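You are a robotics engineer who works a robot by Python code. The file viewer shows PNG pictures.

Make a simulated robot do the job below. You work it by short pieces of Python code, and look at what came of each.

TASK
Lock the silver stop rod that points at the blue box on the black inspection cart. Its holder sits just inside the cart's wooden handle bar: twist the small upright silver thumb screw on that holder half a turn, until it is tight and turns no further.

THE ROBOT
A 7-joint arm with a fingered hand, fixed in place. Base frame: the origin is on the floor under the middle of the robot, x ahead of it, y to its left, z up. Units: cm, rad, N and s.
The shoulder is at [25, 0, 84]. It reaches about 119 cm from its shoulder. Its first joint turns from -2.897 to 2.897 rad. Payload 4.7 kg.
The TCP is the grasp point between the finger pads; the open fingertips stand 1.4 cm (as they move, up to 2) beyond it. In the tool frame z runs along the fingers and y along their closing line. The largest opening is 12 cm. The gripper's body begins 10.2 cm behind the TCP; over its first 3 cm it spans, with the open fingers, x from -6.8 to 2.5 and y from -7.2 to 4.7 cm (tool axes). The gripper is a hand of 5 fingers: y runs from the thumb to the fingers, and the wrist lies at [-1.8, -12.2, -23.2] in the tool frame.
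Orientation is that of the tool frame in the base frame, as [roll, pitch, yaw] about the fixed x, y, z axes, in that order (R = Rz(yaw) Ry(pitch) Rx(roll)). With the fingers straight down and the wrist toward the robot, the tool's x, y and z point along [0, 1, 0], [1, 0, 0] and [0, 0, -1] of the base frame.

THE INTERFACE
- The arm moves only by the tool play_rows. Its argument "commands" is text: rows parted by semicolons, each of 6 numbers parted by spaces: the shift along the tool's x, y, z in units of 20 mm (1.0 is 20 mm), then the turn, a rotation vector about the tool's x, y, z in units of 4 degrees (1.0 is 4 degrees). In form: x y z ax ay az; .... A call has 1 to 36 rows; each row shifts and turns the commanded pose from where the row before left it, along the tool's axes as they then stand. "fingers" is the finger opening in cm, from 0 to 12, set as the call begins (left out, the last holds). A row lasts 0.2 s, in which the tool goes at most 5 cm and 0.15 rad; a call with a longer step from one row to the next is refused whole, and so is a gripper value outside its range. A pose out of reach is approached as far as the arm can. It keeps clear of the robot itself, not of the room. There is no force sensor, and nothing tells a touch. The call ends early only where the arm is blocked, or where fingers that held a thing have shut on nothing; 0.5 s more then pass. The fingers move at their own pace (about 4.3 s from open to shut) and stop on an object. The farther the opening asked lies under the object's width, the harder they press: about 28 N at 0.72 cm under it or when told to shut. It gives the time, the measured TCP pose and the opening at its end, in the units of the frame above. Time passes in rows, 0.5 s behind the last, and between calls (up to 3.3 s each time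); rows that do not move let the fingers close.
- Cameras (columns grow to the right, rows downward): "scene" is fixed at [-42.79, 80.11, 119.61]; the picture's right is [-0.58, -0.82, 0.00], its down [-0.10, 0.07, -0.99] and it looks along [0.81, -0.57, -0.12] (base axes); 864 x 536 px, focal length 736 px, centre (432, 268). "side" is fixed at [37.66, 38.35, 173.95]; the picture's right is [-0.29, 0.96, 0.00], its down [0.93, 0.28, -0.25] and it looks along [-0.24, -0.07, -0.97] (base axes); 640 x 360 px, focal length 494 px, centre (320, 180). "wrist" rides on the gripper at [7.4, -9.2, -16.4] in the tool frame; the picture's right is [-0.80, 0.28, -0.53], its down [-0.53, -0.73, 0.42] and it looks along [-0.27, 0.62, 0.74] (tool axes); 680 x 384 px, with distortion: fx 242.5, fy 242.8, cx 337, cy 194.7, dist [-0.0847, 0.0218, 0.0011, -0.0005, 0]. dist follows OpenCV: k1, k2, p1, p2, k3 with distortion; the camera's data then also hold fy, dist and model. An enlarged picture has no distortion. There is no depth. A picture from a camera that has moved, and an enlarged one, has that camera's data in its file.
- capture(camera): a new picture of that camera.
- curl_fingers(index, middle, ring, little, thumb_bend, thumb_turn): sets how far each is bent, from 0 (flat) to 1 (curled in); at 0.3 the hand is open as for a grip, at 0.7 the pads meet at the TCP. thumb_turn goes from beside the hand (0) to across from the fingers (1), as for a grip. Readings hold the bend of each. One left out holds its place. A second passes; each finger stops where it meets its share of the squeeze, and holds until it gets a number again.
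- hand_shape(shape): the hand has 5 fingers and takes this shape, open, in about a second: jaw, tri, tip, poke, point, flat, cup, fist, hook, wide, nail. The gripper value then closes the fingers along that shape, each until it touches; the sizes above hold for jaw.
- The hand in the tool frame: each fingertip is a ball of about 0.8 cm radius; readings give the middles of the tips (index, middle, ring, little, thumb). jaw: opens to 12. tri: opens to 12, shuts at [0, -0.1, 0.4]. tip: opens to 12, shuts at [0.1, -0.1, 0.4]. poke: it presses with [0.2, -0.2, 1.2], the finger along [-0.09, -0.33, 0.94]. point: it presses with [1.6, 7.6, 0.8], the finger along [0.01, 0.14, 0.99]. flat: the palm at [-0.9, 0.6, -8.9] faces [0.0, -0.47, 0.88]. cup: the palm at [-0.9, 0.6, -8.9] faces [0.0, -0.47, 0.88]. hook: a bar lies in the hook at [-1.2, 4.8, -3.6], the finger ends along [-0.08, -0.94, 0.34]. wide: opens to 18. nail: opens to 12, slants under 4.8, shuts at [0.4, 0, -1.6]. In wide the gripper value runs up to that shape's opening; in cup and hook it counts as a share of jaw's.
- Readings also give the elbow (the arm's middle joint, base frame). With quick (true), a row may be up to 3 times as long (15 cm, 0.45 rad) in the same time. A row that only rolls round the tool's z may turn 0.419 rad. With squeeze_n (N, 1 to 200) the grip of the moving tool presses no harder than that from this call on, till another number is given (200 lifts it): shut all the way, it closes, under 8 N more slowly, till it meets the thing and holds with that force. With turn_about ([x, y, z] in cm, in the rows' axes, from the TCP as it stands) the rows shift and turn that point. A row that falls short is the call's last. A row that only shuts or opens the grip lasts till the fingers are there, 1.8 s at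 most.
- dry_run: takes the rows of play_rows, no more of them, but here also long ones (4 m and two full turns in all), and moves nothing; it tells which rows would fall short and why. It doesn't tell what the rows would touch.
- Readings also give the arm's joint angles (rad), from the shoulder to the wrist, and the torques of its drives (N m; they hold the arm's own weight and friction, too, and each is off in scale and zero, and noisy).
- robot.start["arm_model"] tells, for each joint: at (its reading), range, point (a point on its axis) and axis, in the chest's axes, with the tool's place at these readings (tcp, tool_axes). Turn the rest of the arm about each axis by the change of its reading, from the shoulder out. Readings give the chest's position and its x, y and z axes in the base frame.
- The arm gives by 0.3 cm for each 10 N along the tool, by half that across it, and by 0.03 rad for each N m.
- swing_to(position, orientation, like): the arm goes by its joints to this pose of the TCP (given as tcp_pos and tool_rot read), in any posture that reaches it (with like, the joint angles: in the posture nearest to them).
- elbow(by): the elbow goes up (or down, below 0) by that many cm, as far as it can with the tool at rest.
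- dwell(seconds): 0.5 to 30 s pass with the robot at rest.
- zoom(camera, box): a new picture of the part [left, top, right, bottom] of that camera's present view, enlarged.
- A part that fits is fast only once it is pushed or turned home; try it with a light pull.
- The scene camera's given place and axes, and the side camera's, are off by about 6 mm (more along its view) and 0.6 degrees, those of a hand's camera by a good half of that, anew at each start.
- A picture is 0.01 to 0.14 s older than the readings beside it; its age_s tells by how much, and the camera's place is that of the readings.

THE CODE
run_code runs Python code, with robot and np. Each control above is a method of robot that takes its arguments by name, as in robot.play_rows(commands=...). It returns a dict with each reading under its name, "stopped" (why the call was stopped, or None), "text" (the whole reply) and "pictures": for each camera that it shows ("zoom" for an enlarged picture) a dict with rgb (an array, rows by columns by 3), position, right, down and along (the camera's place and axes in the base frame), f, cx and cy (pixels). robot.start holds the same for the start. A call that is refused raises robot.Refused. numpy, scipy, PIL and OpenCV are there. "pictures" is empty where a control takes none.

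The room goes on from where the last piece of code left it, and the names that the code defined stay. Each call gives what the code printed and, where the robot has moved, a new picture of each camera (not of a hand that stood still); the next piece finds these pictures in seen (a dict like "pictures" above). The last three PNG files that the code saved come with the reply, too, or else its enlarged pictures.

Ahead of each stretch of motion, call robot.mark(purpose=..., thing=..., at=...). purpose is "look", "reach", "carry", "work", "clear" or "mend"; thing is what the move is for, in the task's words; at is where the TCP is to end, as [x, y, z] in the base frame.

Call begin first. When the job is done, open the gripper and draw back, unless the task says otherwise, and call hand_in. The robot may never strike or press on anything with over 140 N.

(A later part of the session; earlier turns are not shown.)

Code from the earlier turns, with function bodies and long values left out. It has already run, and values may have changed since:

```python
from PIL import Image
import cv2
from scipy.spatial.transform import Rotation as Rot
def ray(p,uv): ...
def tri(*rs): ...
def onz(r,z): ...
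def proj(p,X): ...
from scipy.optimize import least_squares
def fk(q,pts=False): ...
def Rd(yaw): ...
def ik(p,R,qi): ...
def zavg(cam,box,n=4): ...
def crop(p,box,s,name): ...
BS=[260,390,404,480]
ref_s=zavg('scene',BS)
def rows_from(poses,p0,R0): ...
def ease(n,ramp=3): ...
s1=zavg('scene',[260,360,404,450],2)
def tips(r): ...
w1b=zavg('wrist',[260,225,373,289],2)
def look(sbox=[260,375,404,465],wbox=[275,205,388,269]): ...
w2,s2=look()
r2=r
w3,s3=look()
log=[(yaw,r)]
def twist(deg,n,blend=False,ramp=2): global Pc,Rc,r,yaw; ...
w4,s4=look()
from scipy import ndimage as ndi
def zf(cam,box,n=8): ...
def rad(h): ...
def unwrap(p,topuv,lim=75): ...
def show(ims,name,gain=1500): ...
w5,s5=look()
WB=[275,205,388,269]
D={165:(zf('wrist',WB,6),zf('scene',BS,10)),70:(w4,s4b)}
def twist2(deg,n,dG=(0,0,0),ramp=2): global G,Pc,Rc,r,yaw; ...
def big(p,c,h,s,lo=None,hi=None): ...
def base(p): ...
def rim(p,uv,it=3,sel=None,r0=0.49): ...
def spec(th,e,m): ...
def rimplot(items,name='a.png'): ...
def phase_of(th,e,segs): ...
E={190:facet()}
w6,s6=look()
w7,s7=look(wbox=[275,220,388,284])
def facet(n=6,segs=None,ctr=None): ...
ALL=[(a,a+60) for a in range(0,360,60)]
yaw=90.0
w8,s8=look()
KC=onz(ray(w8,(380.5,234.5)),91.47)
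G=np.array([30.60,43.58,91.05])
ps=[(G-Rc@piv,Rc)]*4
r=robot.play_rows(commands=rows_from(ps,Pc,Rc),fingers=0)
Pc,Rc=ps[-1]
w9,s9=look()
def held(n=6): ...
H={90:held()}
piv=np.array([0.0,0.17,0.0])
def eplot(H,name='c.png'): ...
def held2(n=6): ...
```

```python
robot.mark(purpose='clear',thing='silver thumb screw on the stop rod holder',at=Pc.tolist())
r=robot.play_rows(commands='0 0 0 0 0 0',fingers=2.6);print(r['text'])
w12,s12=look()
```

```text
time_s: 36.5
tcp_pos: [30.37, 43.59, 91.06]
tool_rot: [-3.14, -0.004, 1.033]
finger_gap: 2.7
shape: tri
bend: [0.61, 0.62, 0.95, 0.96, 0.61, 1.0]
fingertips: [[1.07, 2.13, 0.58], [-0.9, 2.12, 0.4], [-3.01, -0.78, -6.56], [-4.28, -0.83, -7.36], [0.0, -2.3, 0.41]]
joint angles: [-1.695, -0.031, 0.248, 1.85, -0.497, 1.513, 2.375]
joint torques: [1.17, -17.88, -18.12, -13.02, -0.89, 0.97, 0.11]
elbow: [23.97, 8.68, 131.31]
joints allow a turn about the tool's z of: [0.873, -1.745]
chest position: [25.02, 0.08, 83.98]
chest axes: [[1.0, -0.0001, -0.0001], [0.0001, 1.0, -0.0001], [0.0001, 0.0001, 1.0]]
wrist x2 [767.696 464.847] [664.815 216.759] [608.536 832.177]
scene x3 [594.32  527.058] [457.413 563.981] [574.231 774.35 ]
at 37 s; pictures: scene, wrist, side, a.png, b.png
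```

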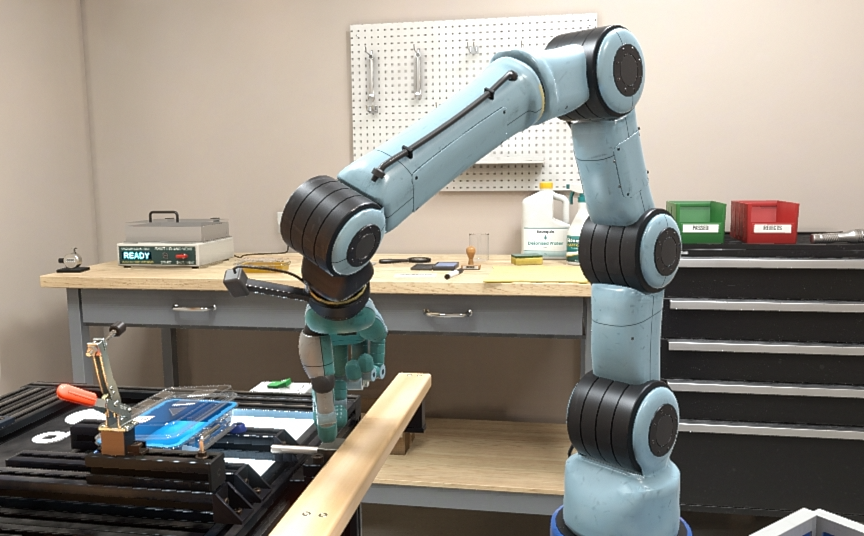

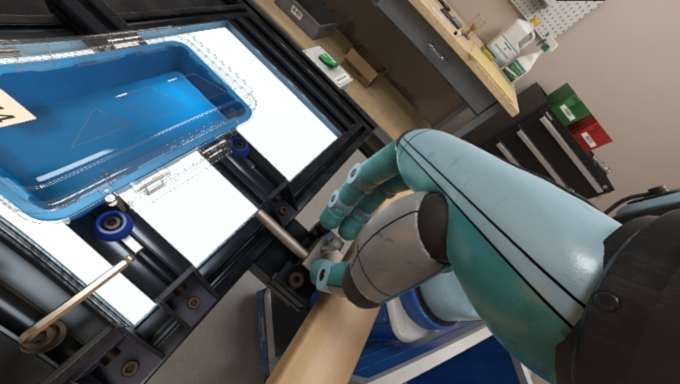

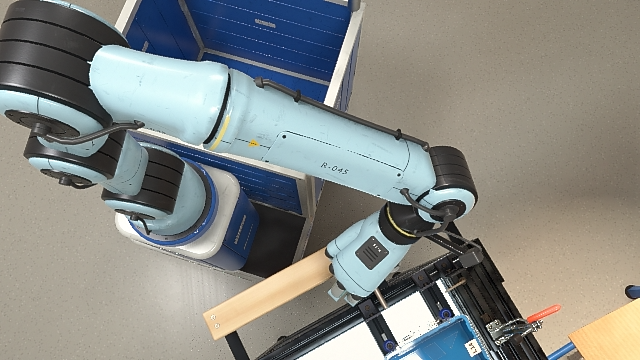

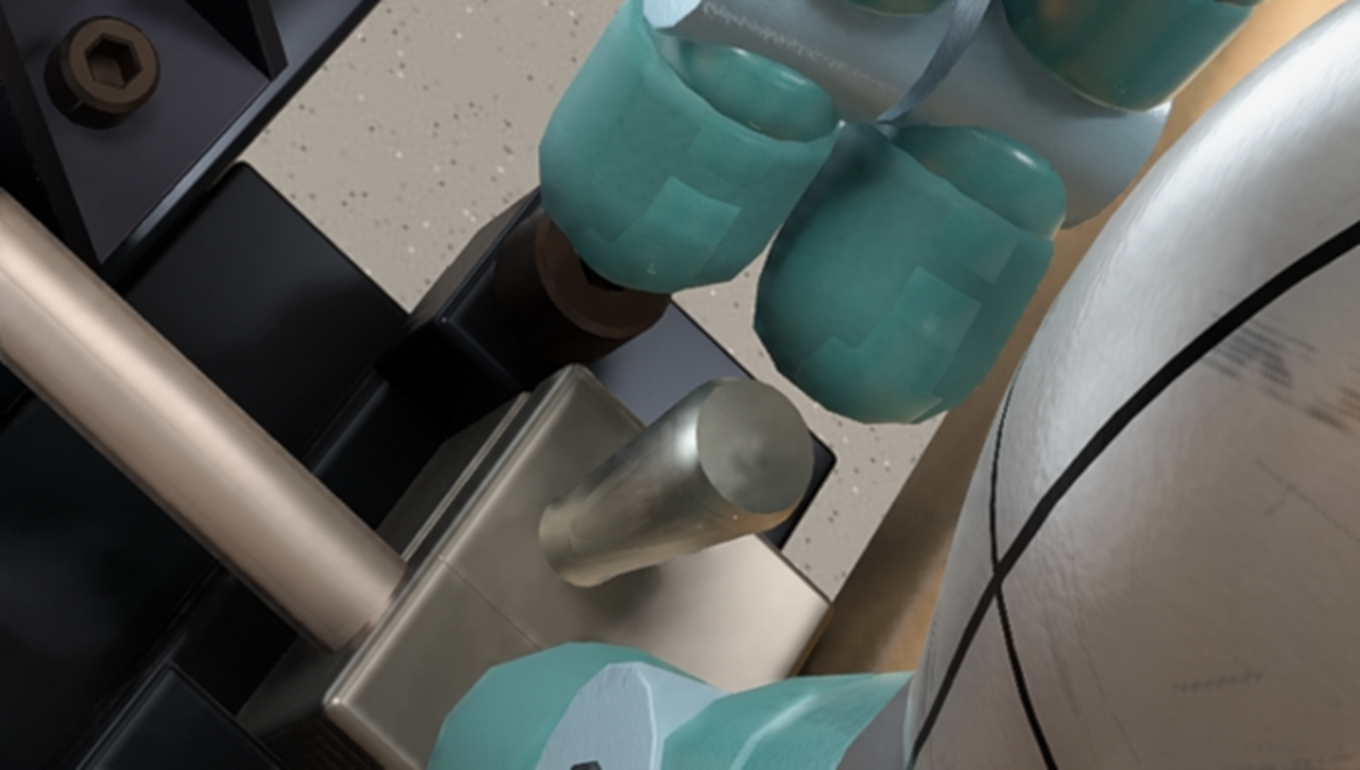

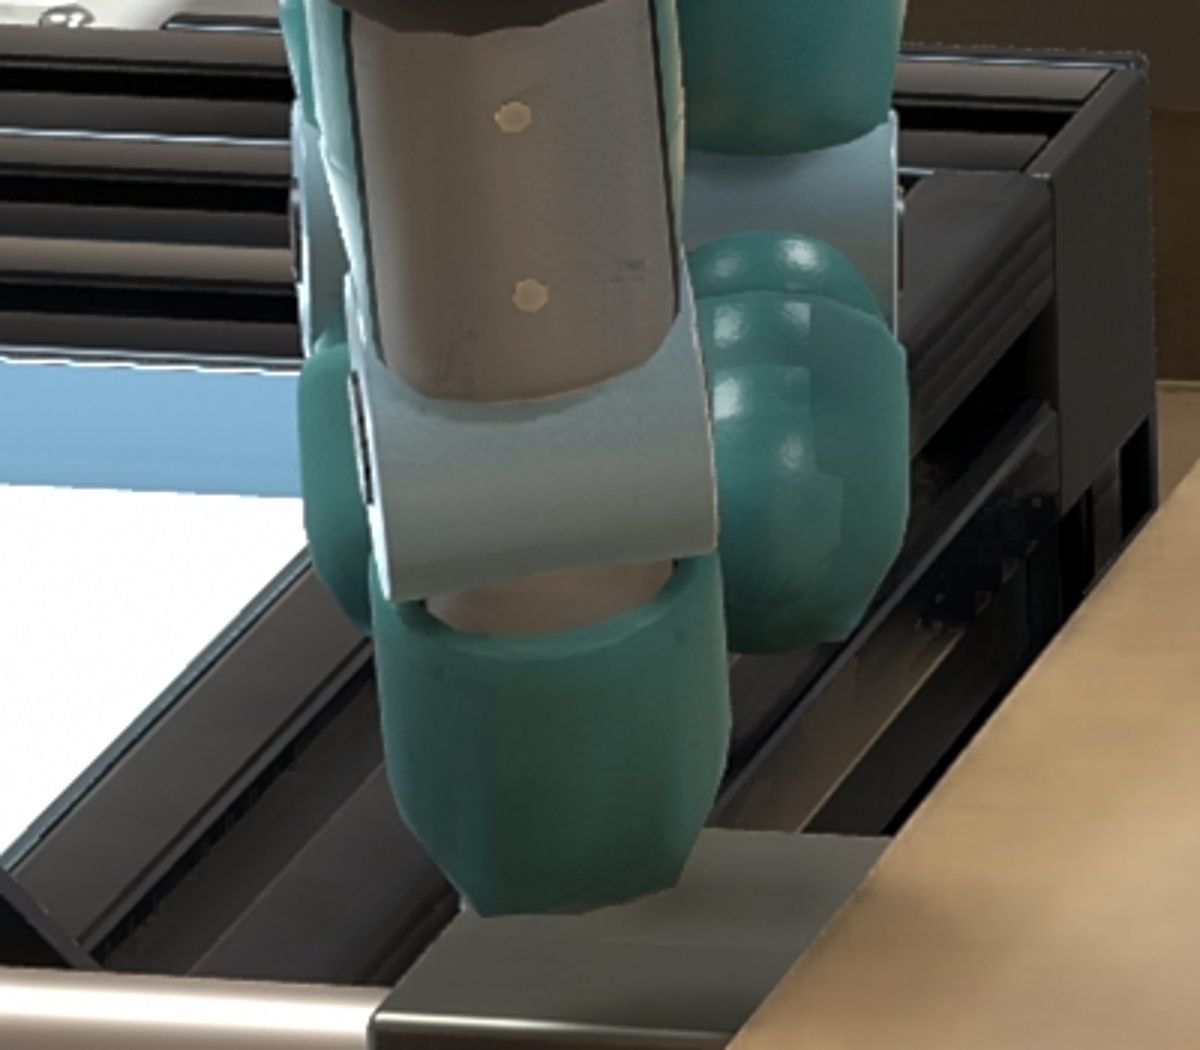

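```python
KC=onz(ray(w12,(377.5,223)),91.47);print(KC)
E['free2']=facet(segs=ALL)
eplot({'before':E['free'],'after':E['free2']})
```

```text
[30.725 43.65  91.47 ]
yaw 59.0 knob turned mod 15: [14.061 13.718 14.299 13.829 14.403 13.961] -> 14.0 amp 1.55
at 37 s; pictures: c.png
```

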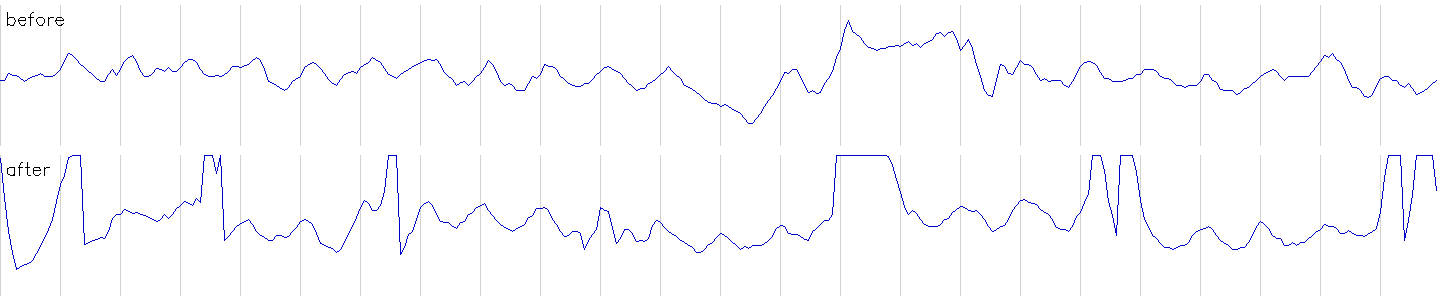

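```python
def jac(q,X):
    p,R=fk(q);J=np.zeros((6,7))
    for i in range(7):
        d=np.zeros(7);d[i]=1e-5;p2,R2=fk(q+d);w=Rot.from_matrix(R2@R.T).as_rotvec()/1e-5
        J[:3,i]=((p2-p)/1e-5+np.cross(w,R@X))/100;J[3:,i]=w
    return J,R
free=np.array(r['joint torques'])
sig=np.array([.3,.3,.3,.4,.07,.07,.03])
for y,rr in log:
    if 55<y<70:
        q=np.array(rr['joint angles']);J,R=jac(q,np.array([0,0.2 if rr['shape']=='tri' else 0,0.3]))
        A=J.T[:,[0,1,2,5]]/sig[:,None];d=(np.array(rr['joint torques'])-free)/sig
        x=np.linalg.lstsq(A,d,rcond=None)[0];print(y,rr['shape'],'F tool',R.T@x[:3],'Mz',x[3],'sd',np.sqrt(np.diag(np.linalg.inv(A.T@A))),'res',A@x-d)
# close look at the first pinch through the turn
ims=[big(p,(355,235),130,2,0,220) for p in (w2,w3,w4,D[165][0],D[190][0],w12)]
Image.fromarray(np.vstack([np.hstack(ims[:3]),np.hstack(ims[3:])])).save('a.png')
for nm,p,uv,y in [('0',w3,(376,235),225),('70',w4,(368.5,233),155),('165',D[165][0],(374,236),60),('165b',w5,(374,236),60),('190',D[190][0],(380,237),35)]:
    segs=[(y-25,y+33),(y+185,y+250)];sel=np.zeros(360,bool)
    for a0,a1 in segs: sel[np.arange(a0,a1)%360]=True
    th,e,st,r0=rim(p,uv,sel=sel,r0=.475);z=phase_of(th,e,segs);print(nm,(-np.degrees(np.angle(z))/24)%15,abs(z)*1e3)
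```

```text
60.0 tip F tool [-8.108 -2.    -2.171] Mz -0.03966988865549331 sd [0.312 0.251 0.417 0.036] res [ 0.228 -0.634 -0.558  1.426  0.063 -0.377  0.041]
68.0 tri F tool [ 2.173  4.106 -1.162] Mz -0.08992827626867489 sd [0.322 0.246 0.416 0.036] res [ 0.476  1.429 -0.968 -0.729  0.194  0.306 -0.186]
59.0 tri F tool [ 5.992  8.255 -5.592] Mz -0.15443644452736516 sd [0.311 0.252 0.415 0.036] res [-0.266 -0.597 -0.646  1.84  -0.104 -0.368  0.142]
0 0.4655598538245262 1.7827273560350732
70 7.421887720270967 2.3564713000657744
165 8.738499201449471 2.089629754366829
165b 9.21310602611982 1.8944099101410963
190 7.701738273050108 1.6381493833496208
at 37 s; pictures: a.png
```

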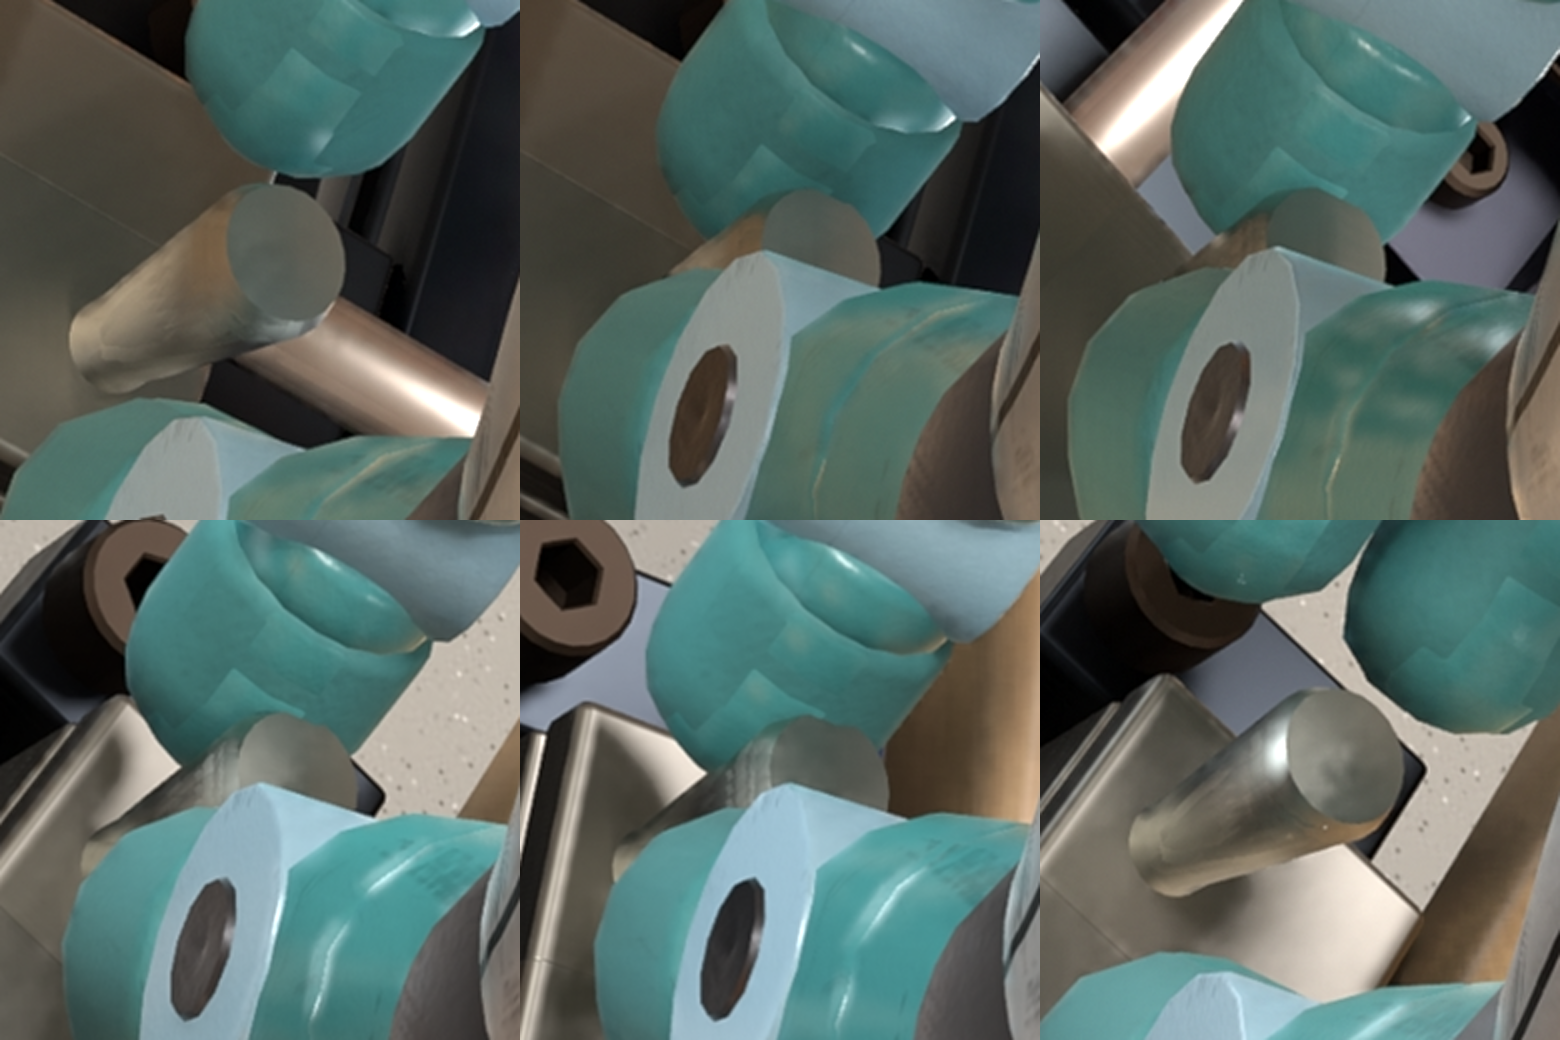

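```python
robot.mark(purpose='clear',thing='silver thumb screw on the stop rod holder',at=[30.4,43.7,94.0])
ps=[(Pc+np.array([0,0,2.9])*s,Rc) for s in ease(7,2)]
r=robot.play_rows(commands=rows_from(ps,Pc,Rc),fingers=6);Pc,Rc=ps[-1];print(r['text'])
w13,s13=look(wbox=[270,220,383,284])
E['free3']=facet(8,segs=ALL)
```

```text
time_s: 38.3
tcp_pos: [30.28, 43.58, 93.91]
tool_rot: [-3.14, -0.004, 1.033]
finger_gap: 5.75
shape: tri
bend: [0.5, 0.5, 0.95, 0.96, 0.52, 1.0]
fingertips: [[0.94, 3.86, 0.48], [-0.97, 3.74, 0.41], [-3.01, -0.78, -6.56], [-4.38, -0.98, -7.45], [-0.05, -4.02, 0.39]]
joint angles: [-1.696, -0.04, 0.223, 1.822, -0.496, 1.566, 2.347]
joint torques: [1.68, -16.67, -17.66, -14.23, -0.95, 1.0, 0.08]
elbow: [23.88, 7.72, 131.45]
joints allow a turn about the tool's z of: [0.873, -1.745]
chest position: [25.02, 0.08, 83.98]
chest axes: [[1.0, 0.0, -0.0001], [0.0, 1.0, -0.0001], [0.0001, 0.0001, 1.0]]
wrist x2 [629.913 355.481] [ 811.103 -156.06 ] [591.691 892.132]
scene x3 [594.32  527.058] [496.768  49.126] [561.767 420.584]
yaw 59.0 knob turned mod 15: [11.377  7.111  4.333  0.546  2.718  6.194  5.131 13.007] -> 1.8 amp 0.52
at 38 s; pictures: scene, wrist, side, a.png, b.png
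```

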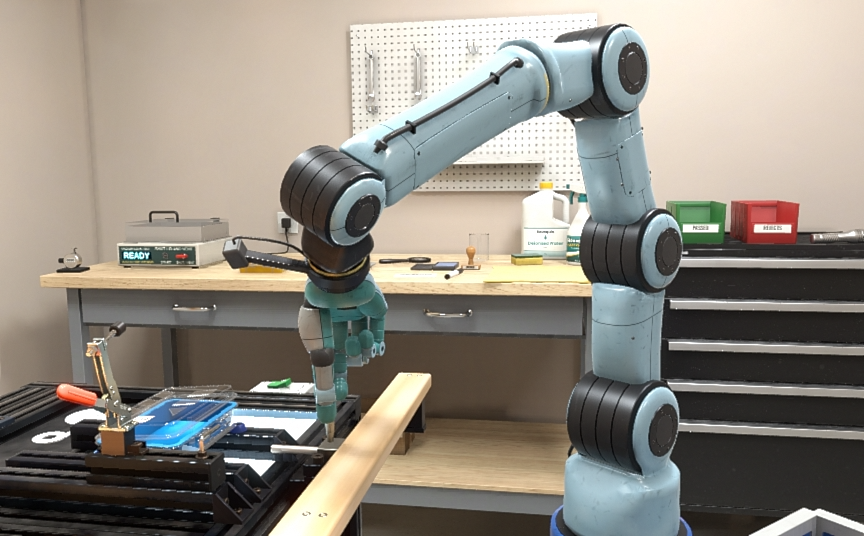

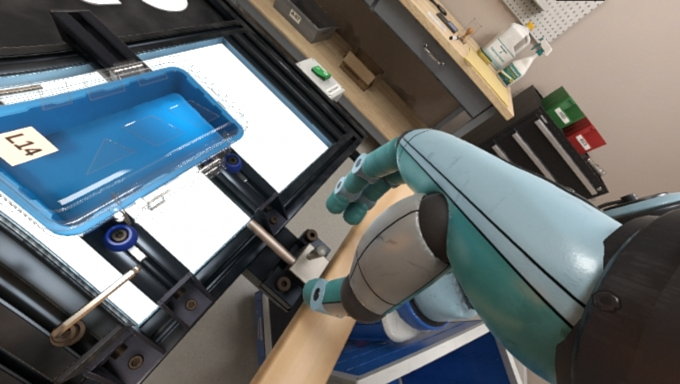

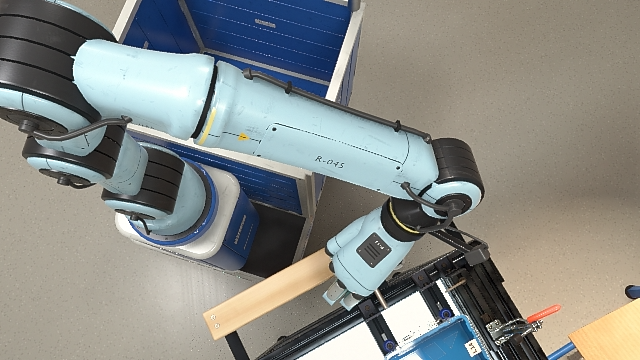

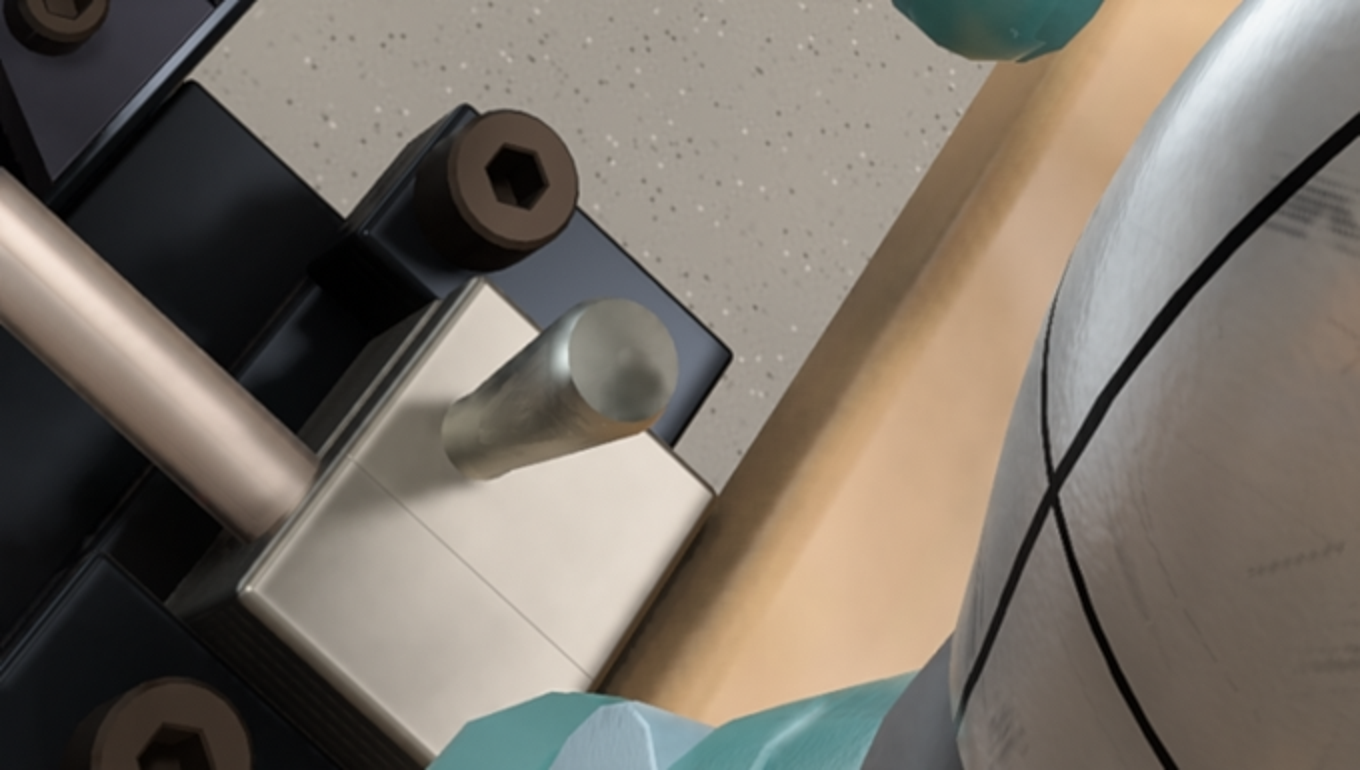

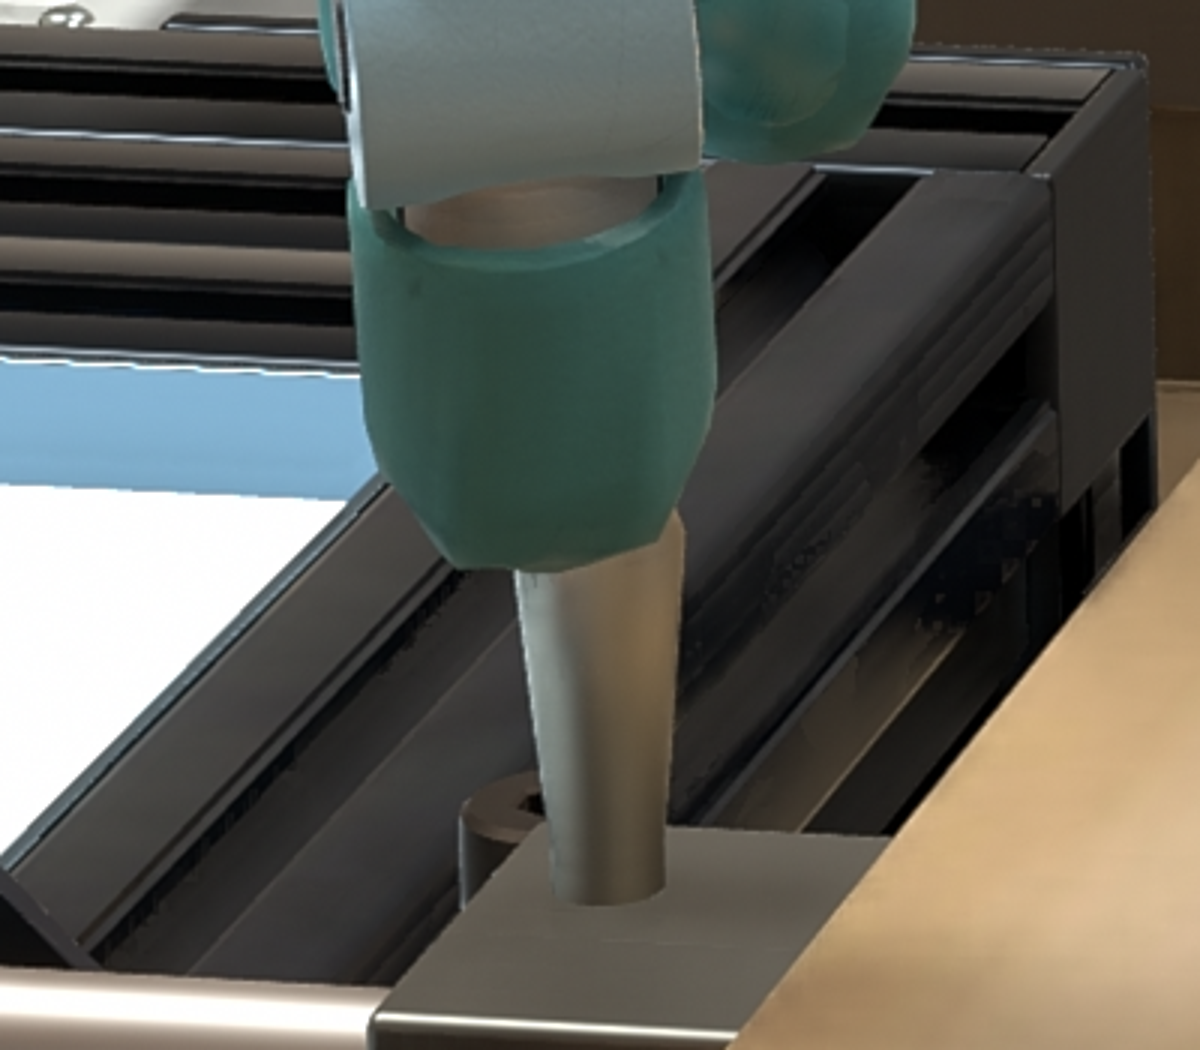

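```python
KC=onz(ray(w13,(311.7,180.5)),91.47);print(KC)
E['free3']=facet(8,segs=ALL)
eplot({'before':E['free'],'after':E['free2'],'now':E['free3']})
```

```text
[30.553 43.625 91.47 ]
yaw 59.0 knob turned mod 15: [13.283 13.315 13.773 13.329 13.485 14.474 13.53  13.475] -> 13.4 amp 1.3
at 38 s; pictures: c.png
```

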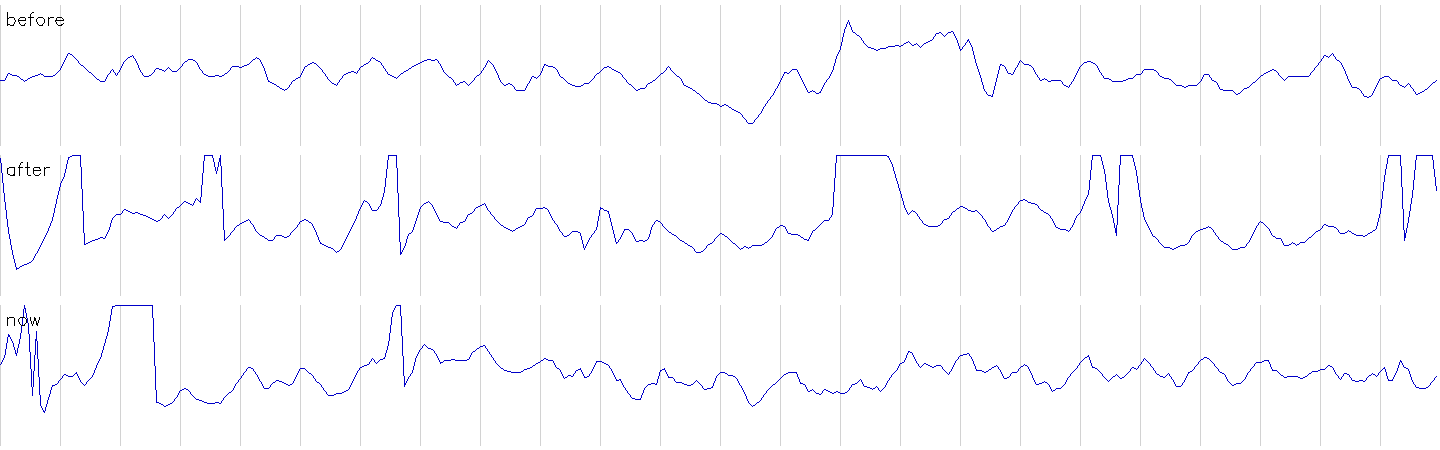

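```python
def align(p,s=5):
    # resample into the reference zoom's pixel frame
    u,v=np.meshgrid(np.arange(380,460,1/s),np.arange(160,325,1/s))
    uu=(u+.5-ref_s['cx'])/ref_s['f']*p['f']+p['cx']-.5;vv=(v+.5-ref_s['cy'])/ref_s['f']*p['f']+p['cy']-.5
    a=p.get('fl',p['rgb']).astype(float)
    return np.stack([ndi.map_coordinates(a[...,c],[vv,uu],order=3) for c in range(3)],-1)
A=[align(p) for p in (ref_s,s1,s7,s6)]
Image.fromarray(np.clip((np.hstack(A)-50)*2.2,0,255).astype(np.uint8)).save('a.png')
hp=[np.log(a.mean(-1)+5) for a in A];hp=[ndi.gaussian_filter(h,3)-ndi.gaussian_filter(h,(25,3)) for h in hp]
Image.fromarray(np.clip(128+np.hstack(hp)*3000,0,255).astype(np.uint8)).save('b.png')
```

```text
code30:9: RuntimeWarning: invalid value encountered in log
  hp=[np.log(a.mean(-1)+5) for a in A];hp=[ndi.gaussian_filter(h,3)-ndi.gaussian_filter(h,(25,3)) for h in hp]
code30:10: RuntimeWarning: invalid value encountered in cast
  Image.fromarray(np.clip(128+np.hstack(hp)*3000,0,255).astype(np.uint8)).save('b.png')
at 38 s; pictures: a.png, b.png
```

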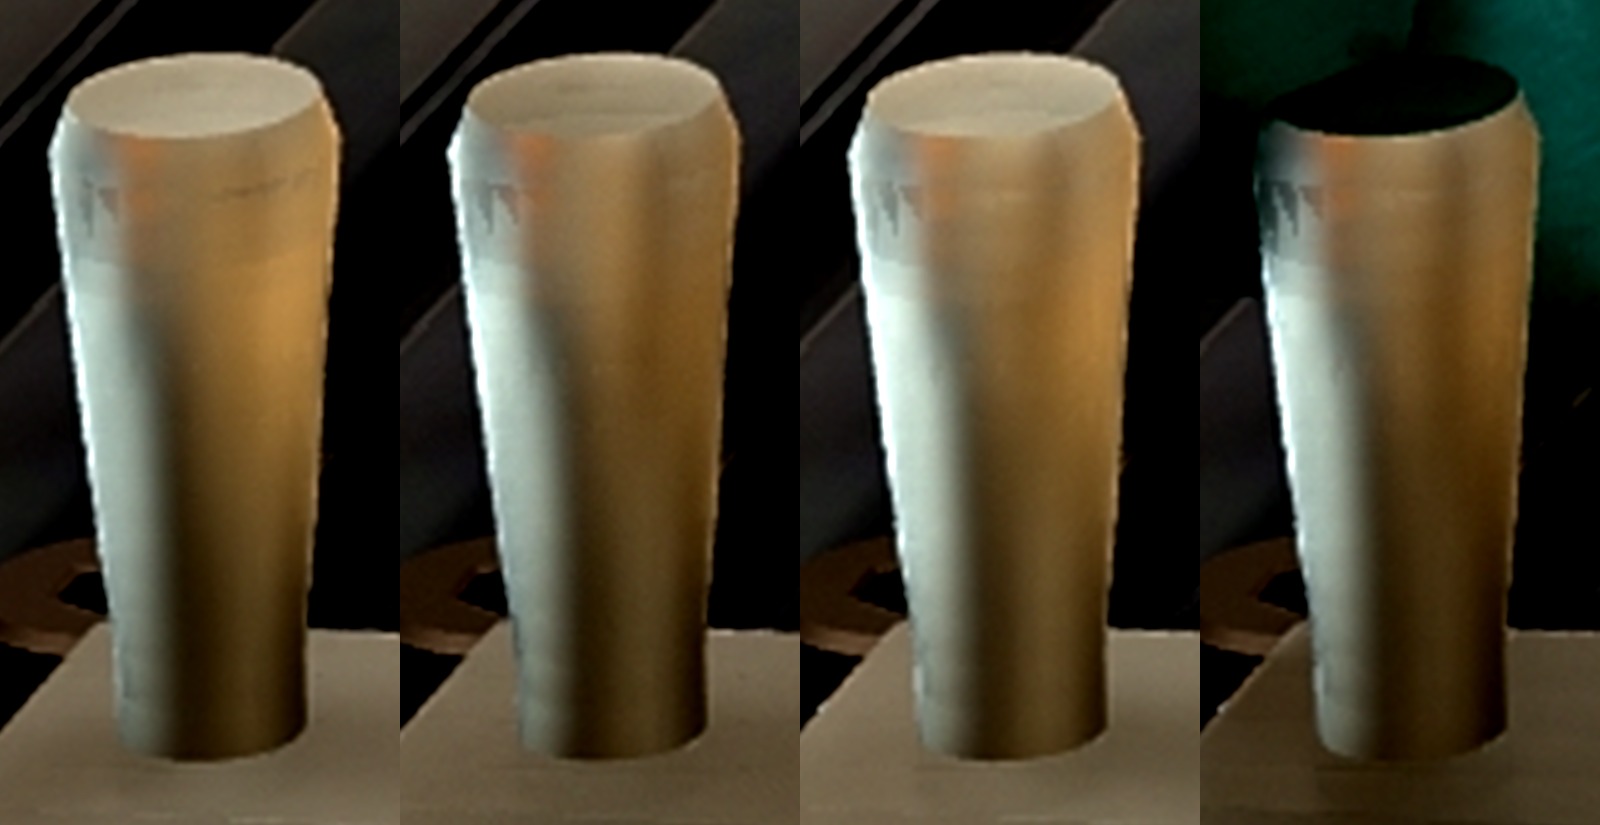

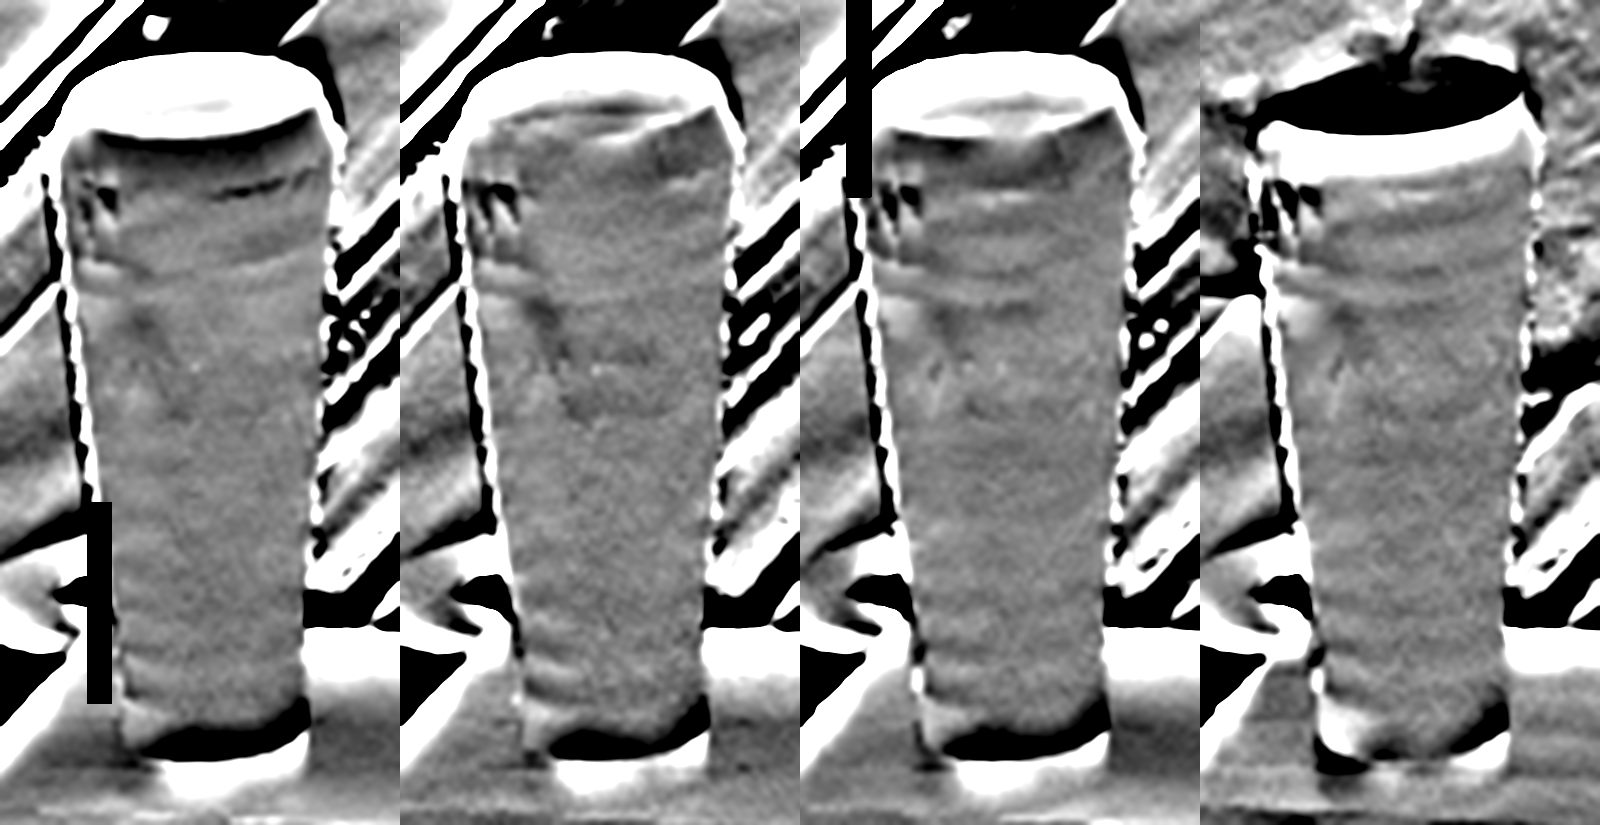

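```python
def centre(p,uv):
    C=onz(ray(p,uv),91.47);a=p.get('fl',p['rgb']).astype(float);th=np.radians(np.arange(0,360,1.0));r0=.475
    for w in (0.08,0.04,0.025):
        rr=np.arange(r0-w,r0+w,0.0005);TH,RR=np.meshgrid(th,rr);X=np.stack([C[0]+RR*np.cos(TH),C[1]+RR*np.sin(TH),C[2]+0*RR],-1)
        d=X-p['position'];z=d@p['along'];u=p['cx']+p['f']*(d@p['right'])/z;v=p['cy']+p['f']*(d@p['down'])/z
        g=sum(ndi.gaussian_filter1d(ndi.map_coordinates(a[...,c],[v-.5,u-.5],order=3),10,axis=0,order=1,mode='nearest')**2 for c in range(3))
        e=rr[g.argmax(0)];s=least_squares(lambda x:(x[0]+x[1]*np.cos(th)+x[2]*np.sin(th)-e),[r0,0,0],loss='cauchy',f_scale=0.005).x
        C[:2]+=s[1:];r0=s[0]
    return C
def rad(h): return np.interp(h,[0,0.19,2.15,2.55],[0.475,0.54,0.365,0.365])
def unw(p,C,t0,t1):
    th=np.radians(np.arange(t0,t1,0.25));h=np.arange(0,2.0,0.004)
    TH,H=np.meshgrid(th,h);X=np.stack([C[0]+rad(H)*np.cos(TH),C[1]+rad(H)*np.sin(TH),C[2]-H],-1)
    d=X-p['position'];z=d@p['along'];u=p['cx']+p['f']*(d@p['right'])/z;v=p['cy']+p['f']*(d@p['down'])/z
    g=np.log(p.get('fl',p['rgb']).astype(float).mean(-1)+5)
    im=ndi.map_coordinates(g,[v-.5,u-.5],order=3)
    return ndi.gaussian_filter(im,2)-ndi.gaussian_filter(im,(22,14))
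w13b=zf('wrist',[270,220,383,284],10)
items=[('w1b before',w1b,centre(w1b,(323.5,218)),240),('w2 before',w2,centre(w2,(368,231)),240),('w7 after1',w7,centre(w7,(330.3,221.7)),60),
('w8 after1',w8,centre(w8,(380.5,234.5)),60),('w12 after2',w12,centre(w12,(377.5,223)),60),('w13 after2',w13b,centre(w13b,(311.7,180.5)),60),
('s7 after1',s7,onz(ray(ref_s,(419.3,179.5)),91.47),60),('s6 after1',s6,onz(ray(ref_s,(419.3,179.5)),91.47),60),('s13 after2',zf('scene',BS,10),onz(ray(ref_s,(419.3,179.5)),91.47),60)]
T=[];UW={}
for nm,p,C,t0 in items:
    u=unw(p,C,t0,t0+120);UW[nm]=u;o=np.ascontiguousarray(np.clip(128+u*(1500 if nm[0]=='w' else 3000),0,255).astype(np.uint8))
    for k in range(0,120,15): cv2.line(o,(k*4,0),(k*4,12),255);cv2.putText(o,str(t0+k),(k*4+2,24),0,.4,255)
    cv2.putText(o,nm,(5,490),0,.6,255);o[:,-1]=255;T.append(o)
Image.fromarray(np.vstack([np.hstack(T[:3]),np.hstack(T[3:6])])).save('a.png');Image.fromarray(np.hstack(T[6:])).save('b.png')
```

```text
at 38 s; pictures: a.png, b.png
```

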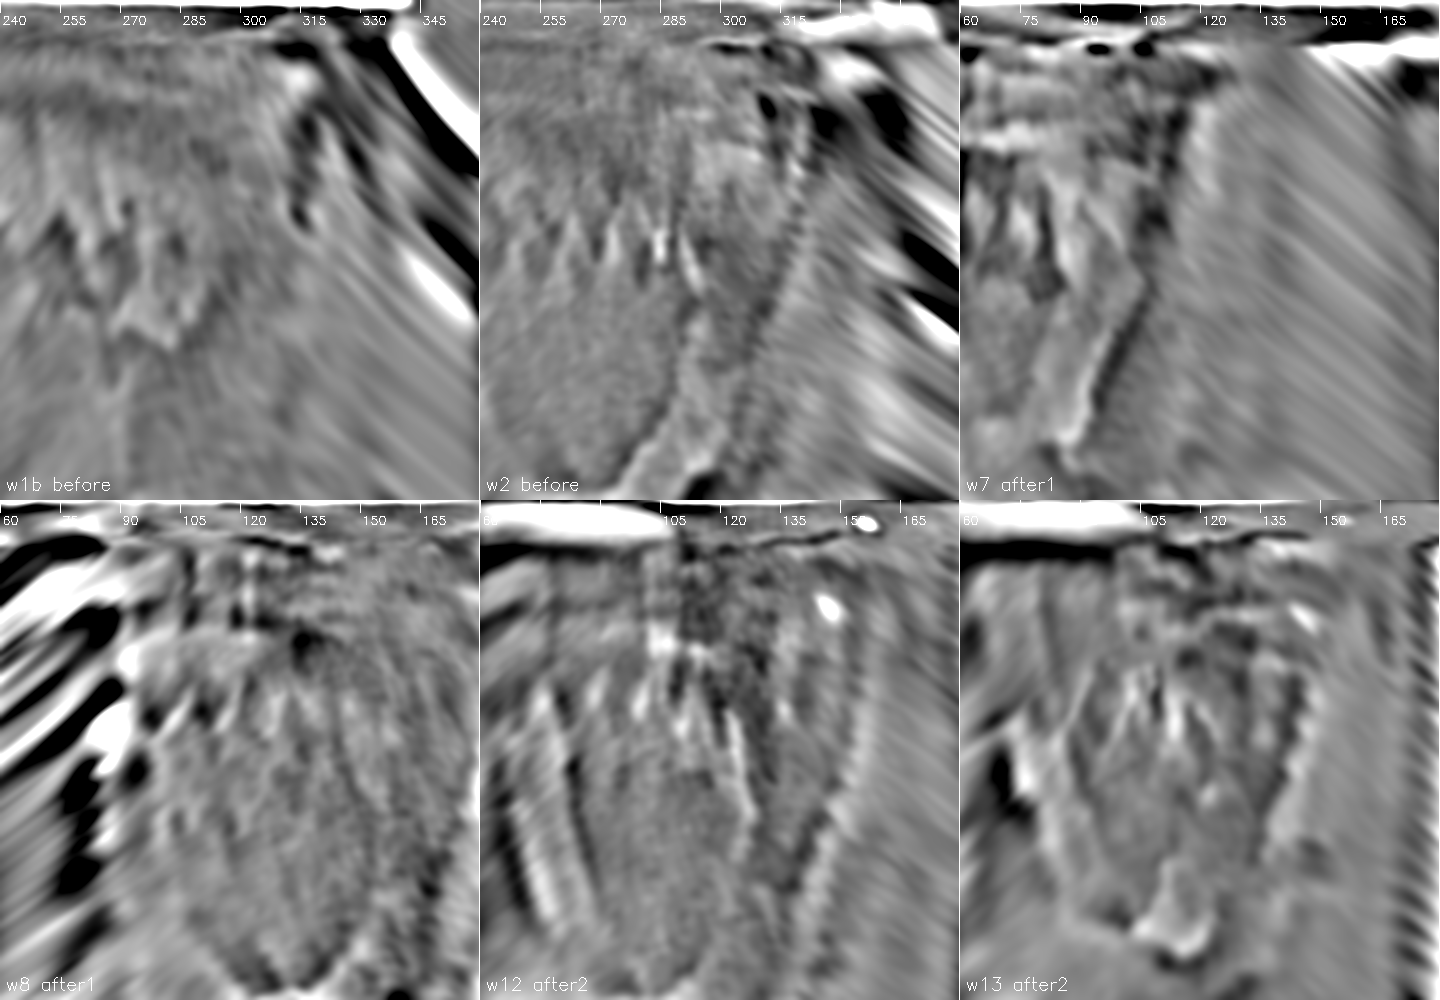

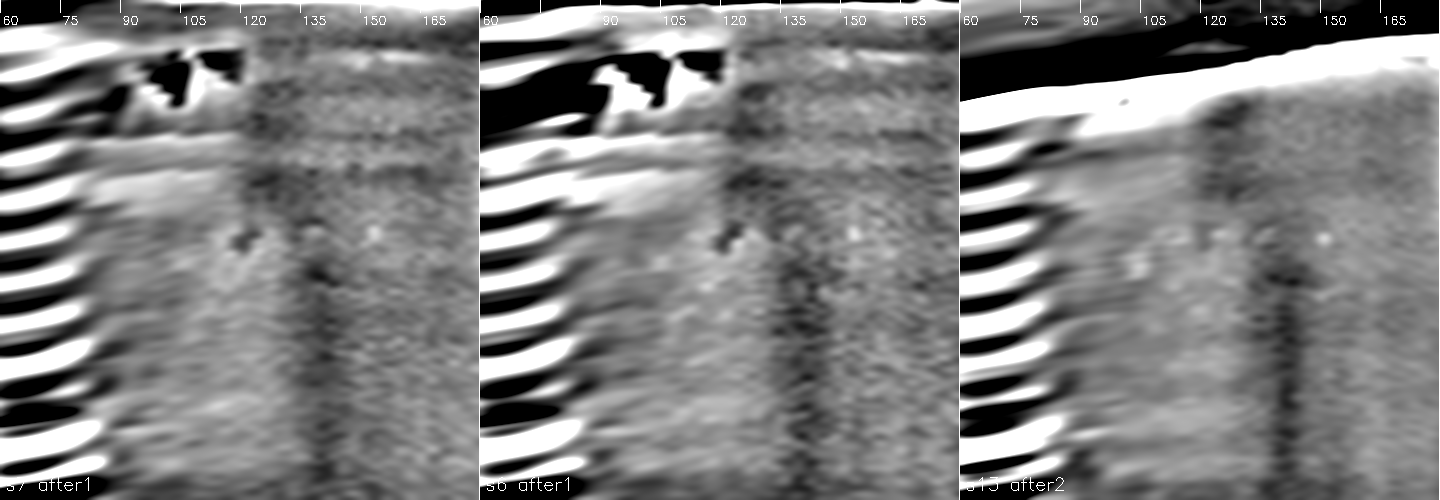

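```python
FR=[([-2.194,0.295,-0.028,1.292,-0.552,1.939,2.084],[1.09,-26.88,-19.23,-14.03,-1.02,0.7,0.07]),
([-2.194,0.295,-0.028,1.292,-0.552,1.941,2.084],[1.15,-26.99,-19.24,-13.65,-1.1,0.62,0.07]),
([-1.168,-0.248,0.201,2.011,0.714,1.031,-1.518],[0.98,-10.42,-16.04,-15.83,1.06,0.08,0.11]),
([-1.162,-0.23,0.264,2.053,0.768,0.944,-1.621],[1.02,-11.3,-16.29,-14.33,1.12,0.14,0.08]),
([-1.588,0.077,0.192,1.728,-0.279,1.726,2.714],[1.31,-21.0,-18.48,-13.39,-0.54,1.36,0.12]),
([-1.588,0.077,0.192,1.728,-0.279,1.726,2.714],[0.93,-20.75,-18.17,-12.69,-0.62,1.28,0.14]),
([-1.73,-0.159,0.255,1.99,-0.675,1.258,2.016],[2.16,-13.36,-16.98,-13.47,-1.07,0.55,0.08]),
([-1.695,-0.031,0.248,1.85,-0.497,1.513,2.375],[1.17,-17.88,-18.12,-13.02,-0.89,0.97,0.11]),
([-1.696,-0.04,0.223,1.822,-0.496,1.566,2.347],[1.68,-16.67,-17.66,-14.23,-0.95,1.0,0.08])]
g=np.array([0,0,1.0])
def feats(q):
    q=np.array(q);p,R,P=fk(q,True);J,_=jac(q,np.zeros(3));W=J[3:].T
    M=np.zeros((7,13));M[:,:7]=np.eye(7)
    M[:,7]=W@R[:,0];M[:,8]=W@R[:,1]
    for k,(j,X) in enumerate(((5,P[5]),(3,P[3]),(2,P[2]))):
        for i in range(j): M[i,9+k]=W[i]@np.cross((X-P[i])/100,g)
    M[:5,12]=W[:5]@np.cross(W[5],g)
    return M
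A=np.vstack([feats(q)/sig[:,None] for q,t in FR]);b=np.concatenate([np.array(t)/sig for q,t in FR])
lam=np.diag([.5,.5,.5,.5,3,3,5,0,0,0,0,0,1.])
gx=np.linalg.lstsq(np.vstack([A,lam]),np.r_[b,np.zeros(13)],rcond=None)[0];print(gx);print(((A@gx-b).reshape(-1,7)*sig).std(0))
def wrench(rr):
    q=np.array(rr['joint angles']);J,R=jac(q,np.array([0,0.2 if rr.get('shape')=='tri' else 0,0.3]))
    A=J.T[:,[0,1,2,5]]/sig[:,None];d=(np.array(rr['joint torques'])-feats(q)@gx)/sig
    x=np.linalg.lstsq(A,d,rcond=None)[0];return R.T@x[:3],round(-x[3],3),round(float(np.linalg.norm(A@x-d)),1)
for q,t in FR: print('free',wrench({'joint angles':q,'joint torques':t}))
for y,rr in log: print(y,rr['shape'],wrench(rr))
```

```text
[ 1.271 -0.952 -0.48  -1.089  0.127  0.084  0.076 -1.294  0.032 32.184 22.567 45.537 -0.159]
[0.377 0.228 0.189 0.495 0.041 0.055 0.024]
free (array([-0.162, -0.061,  0.315]), np.float64(-0.019), 0.5)
free (array([0.161, 0.101, 0.303]), np.float64(-0.043), 1.5)
free (array([ 0.068, -0.295, -0.347]), np.float64(0.001), 2.7)
free (array([-0.126,  0.431,  0.26 ]), np.float64(-0.019), 0.6)
free (array([-0.214,  0.12 , -0.48 ]), np.float64(0.035), 0.4)
free (array([0.091, 0.303, 0.273]), np.float64(0.037), 2.0)
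free (array([0.133, 0.257, 0.261]), np.float64(-0.013), 3.2)
free (array([-0.032, -0.327, -0.494]), np.float64(0.017), 1.4)
free (array([0.085, 0.203, 0.19 ]), np.float64(-0.013), 2.7)
225.0 tip (array([-0.756, -2.379, -2.919]), np.float64(0.017), 2.8)
155.0 tip (array([-7.85 , -1.661, -6.677]), np.float64(0.002), 5.6)
60.0 tip (array([-8.207, -2.475, -3.015]), np.float64(0.06), 0.2)
35.0 tip (array([-6.786, -2.073, -2.087]), np.float64(0.167), 1.0)
28.0 tip (array([-7.918, -8.127, -3.857]), np.float64(0.087), 2.5)
68.0 tri (array([ 1.561,  3.365, -2.775]), np.float64(0.13), 5.1)
59.0 tri (array([ 5.972,  7.917, -6.099]), np.float64(0.171), 0.9)
at 38 s; pictures: none, as the robot has not moved
```

```python
G=np.array([30.60,43.56,91.15]);piv=np.array([0.10,-0.05,0.0])
robot.mark(purpose='mend',thing='silver thumb screw on the stop rod holder',at=G.tolist())
r=robot.hand_shape(shape='tip')
Pe=G-Rd(90)@piv
ps=[];sr=np.r_[ease(15,3),np.ones(4)];sz=np.r_[np.zeros(11),ease(8,2)]
for a,b in zip(sr,sz):
    p=Pc+(Pe-Pc)*a;p[2]=Pc[2]+(Pe[2]-Pc[2])*b;ps.append((p,Rd(yaw+(90-yaw)*a)))
r=robot.play_rows(commands=rows_from(ps,Pc,Rc),fingers=1.8);Pc,Rc=ps[-1];yaw=90.0;print(r['text'],Pc)
FR.append((r['joint angles'],r['joint torques']));print(wrench(r))
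w14,s14=look()
def intool(p,rr,C):
    R=Rot.from_euler('xyz',rr['tool_rot']).as_matrix();return R.T@(C-np.array(rr['tcp_pos'])),2*proj(p,C)
print('w2',intool(w2,r2,centre(w2,(368,231))))
```

```text
time_s: 43.5
tcp_pos: [30.54, 43.42, 91.0]
tool_rot: [-3.14, 0.0, 1.567]
finger_gap: 1.63
shape: tip
bend: [0.63, 0.93, 0.95, 0.96, 0.64, 1.0]
fingertips: [[0.05, 1.77, 0.49], [-0.89, -0.38, -5.65], [-3.01, -0.78, -6.56], [-4.24, -0.96, -7.43], [0.0, -1.84, 0.41]]
joint angles: [-1.73, -0.173, 0.271, 1.984, -0.672, 1.258, 2.014]
joint torques: [1.25, -12.96, -16.78, -13.32, -1.12, 0.55, 0.19]
elbow: [24.41, 2.53, 132.02]
joints allow a turn about the tool's z of: [1.396, -1.222]
chest position: [25.02, 0.08, 83.98]
chest axes: [[1.0, 0.0, -0.0001], [0.0, 1.0, -0.0001], [0.0001, 0.0001, 1.0]] [30.65 43.46 91.15]
(array([0.473, 0.195, 0.331]), np.float64(0.087), 1.4)
wrist x2 [764.665 457.304] [769.592 295.164] [633.329 741.532]
scene x3 [594.32  527.058] [481.603 580.069] [745.47 725.72]
w2 (array([ 0.13 , -0.029, -0.36 ]), array([736.391, 462.317]))
at 44 s; pictures: scene, wrist, side, a.png, b.png
```

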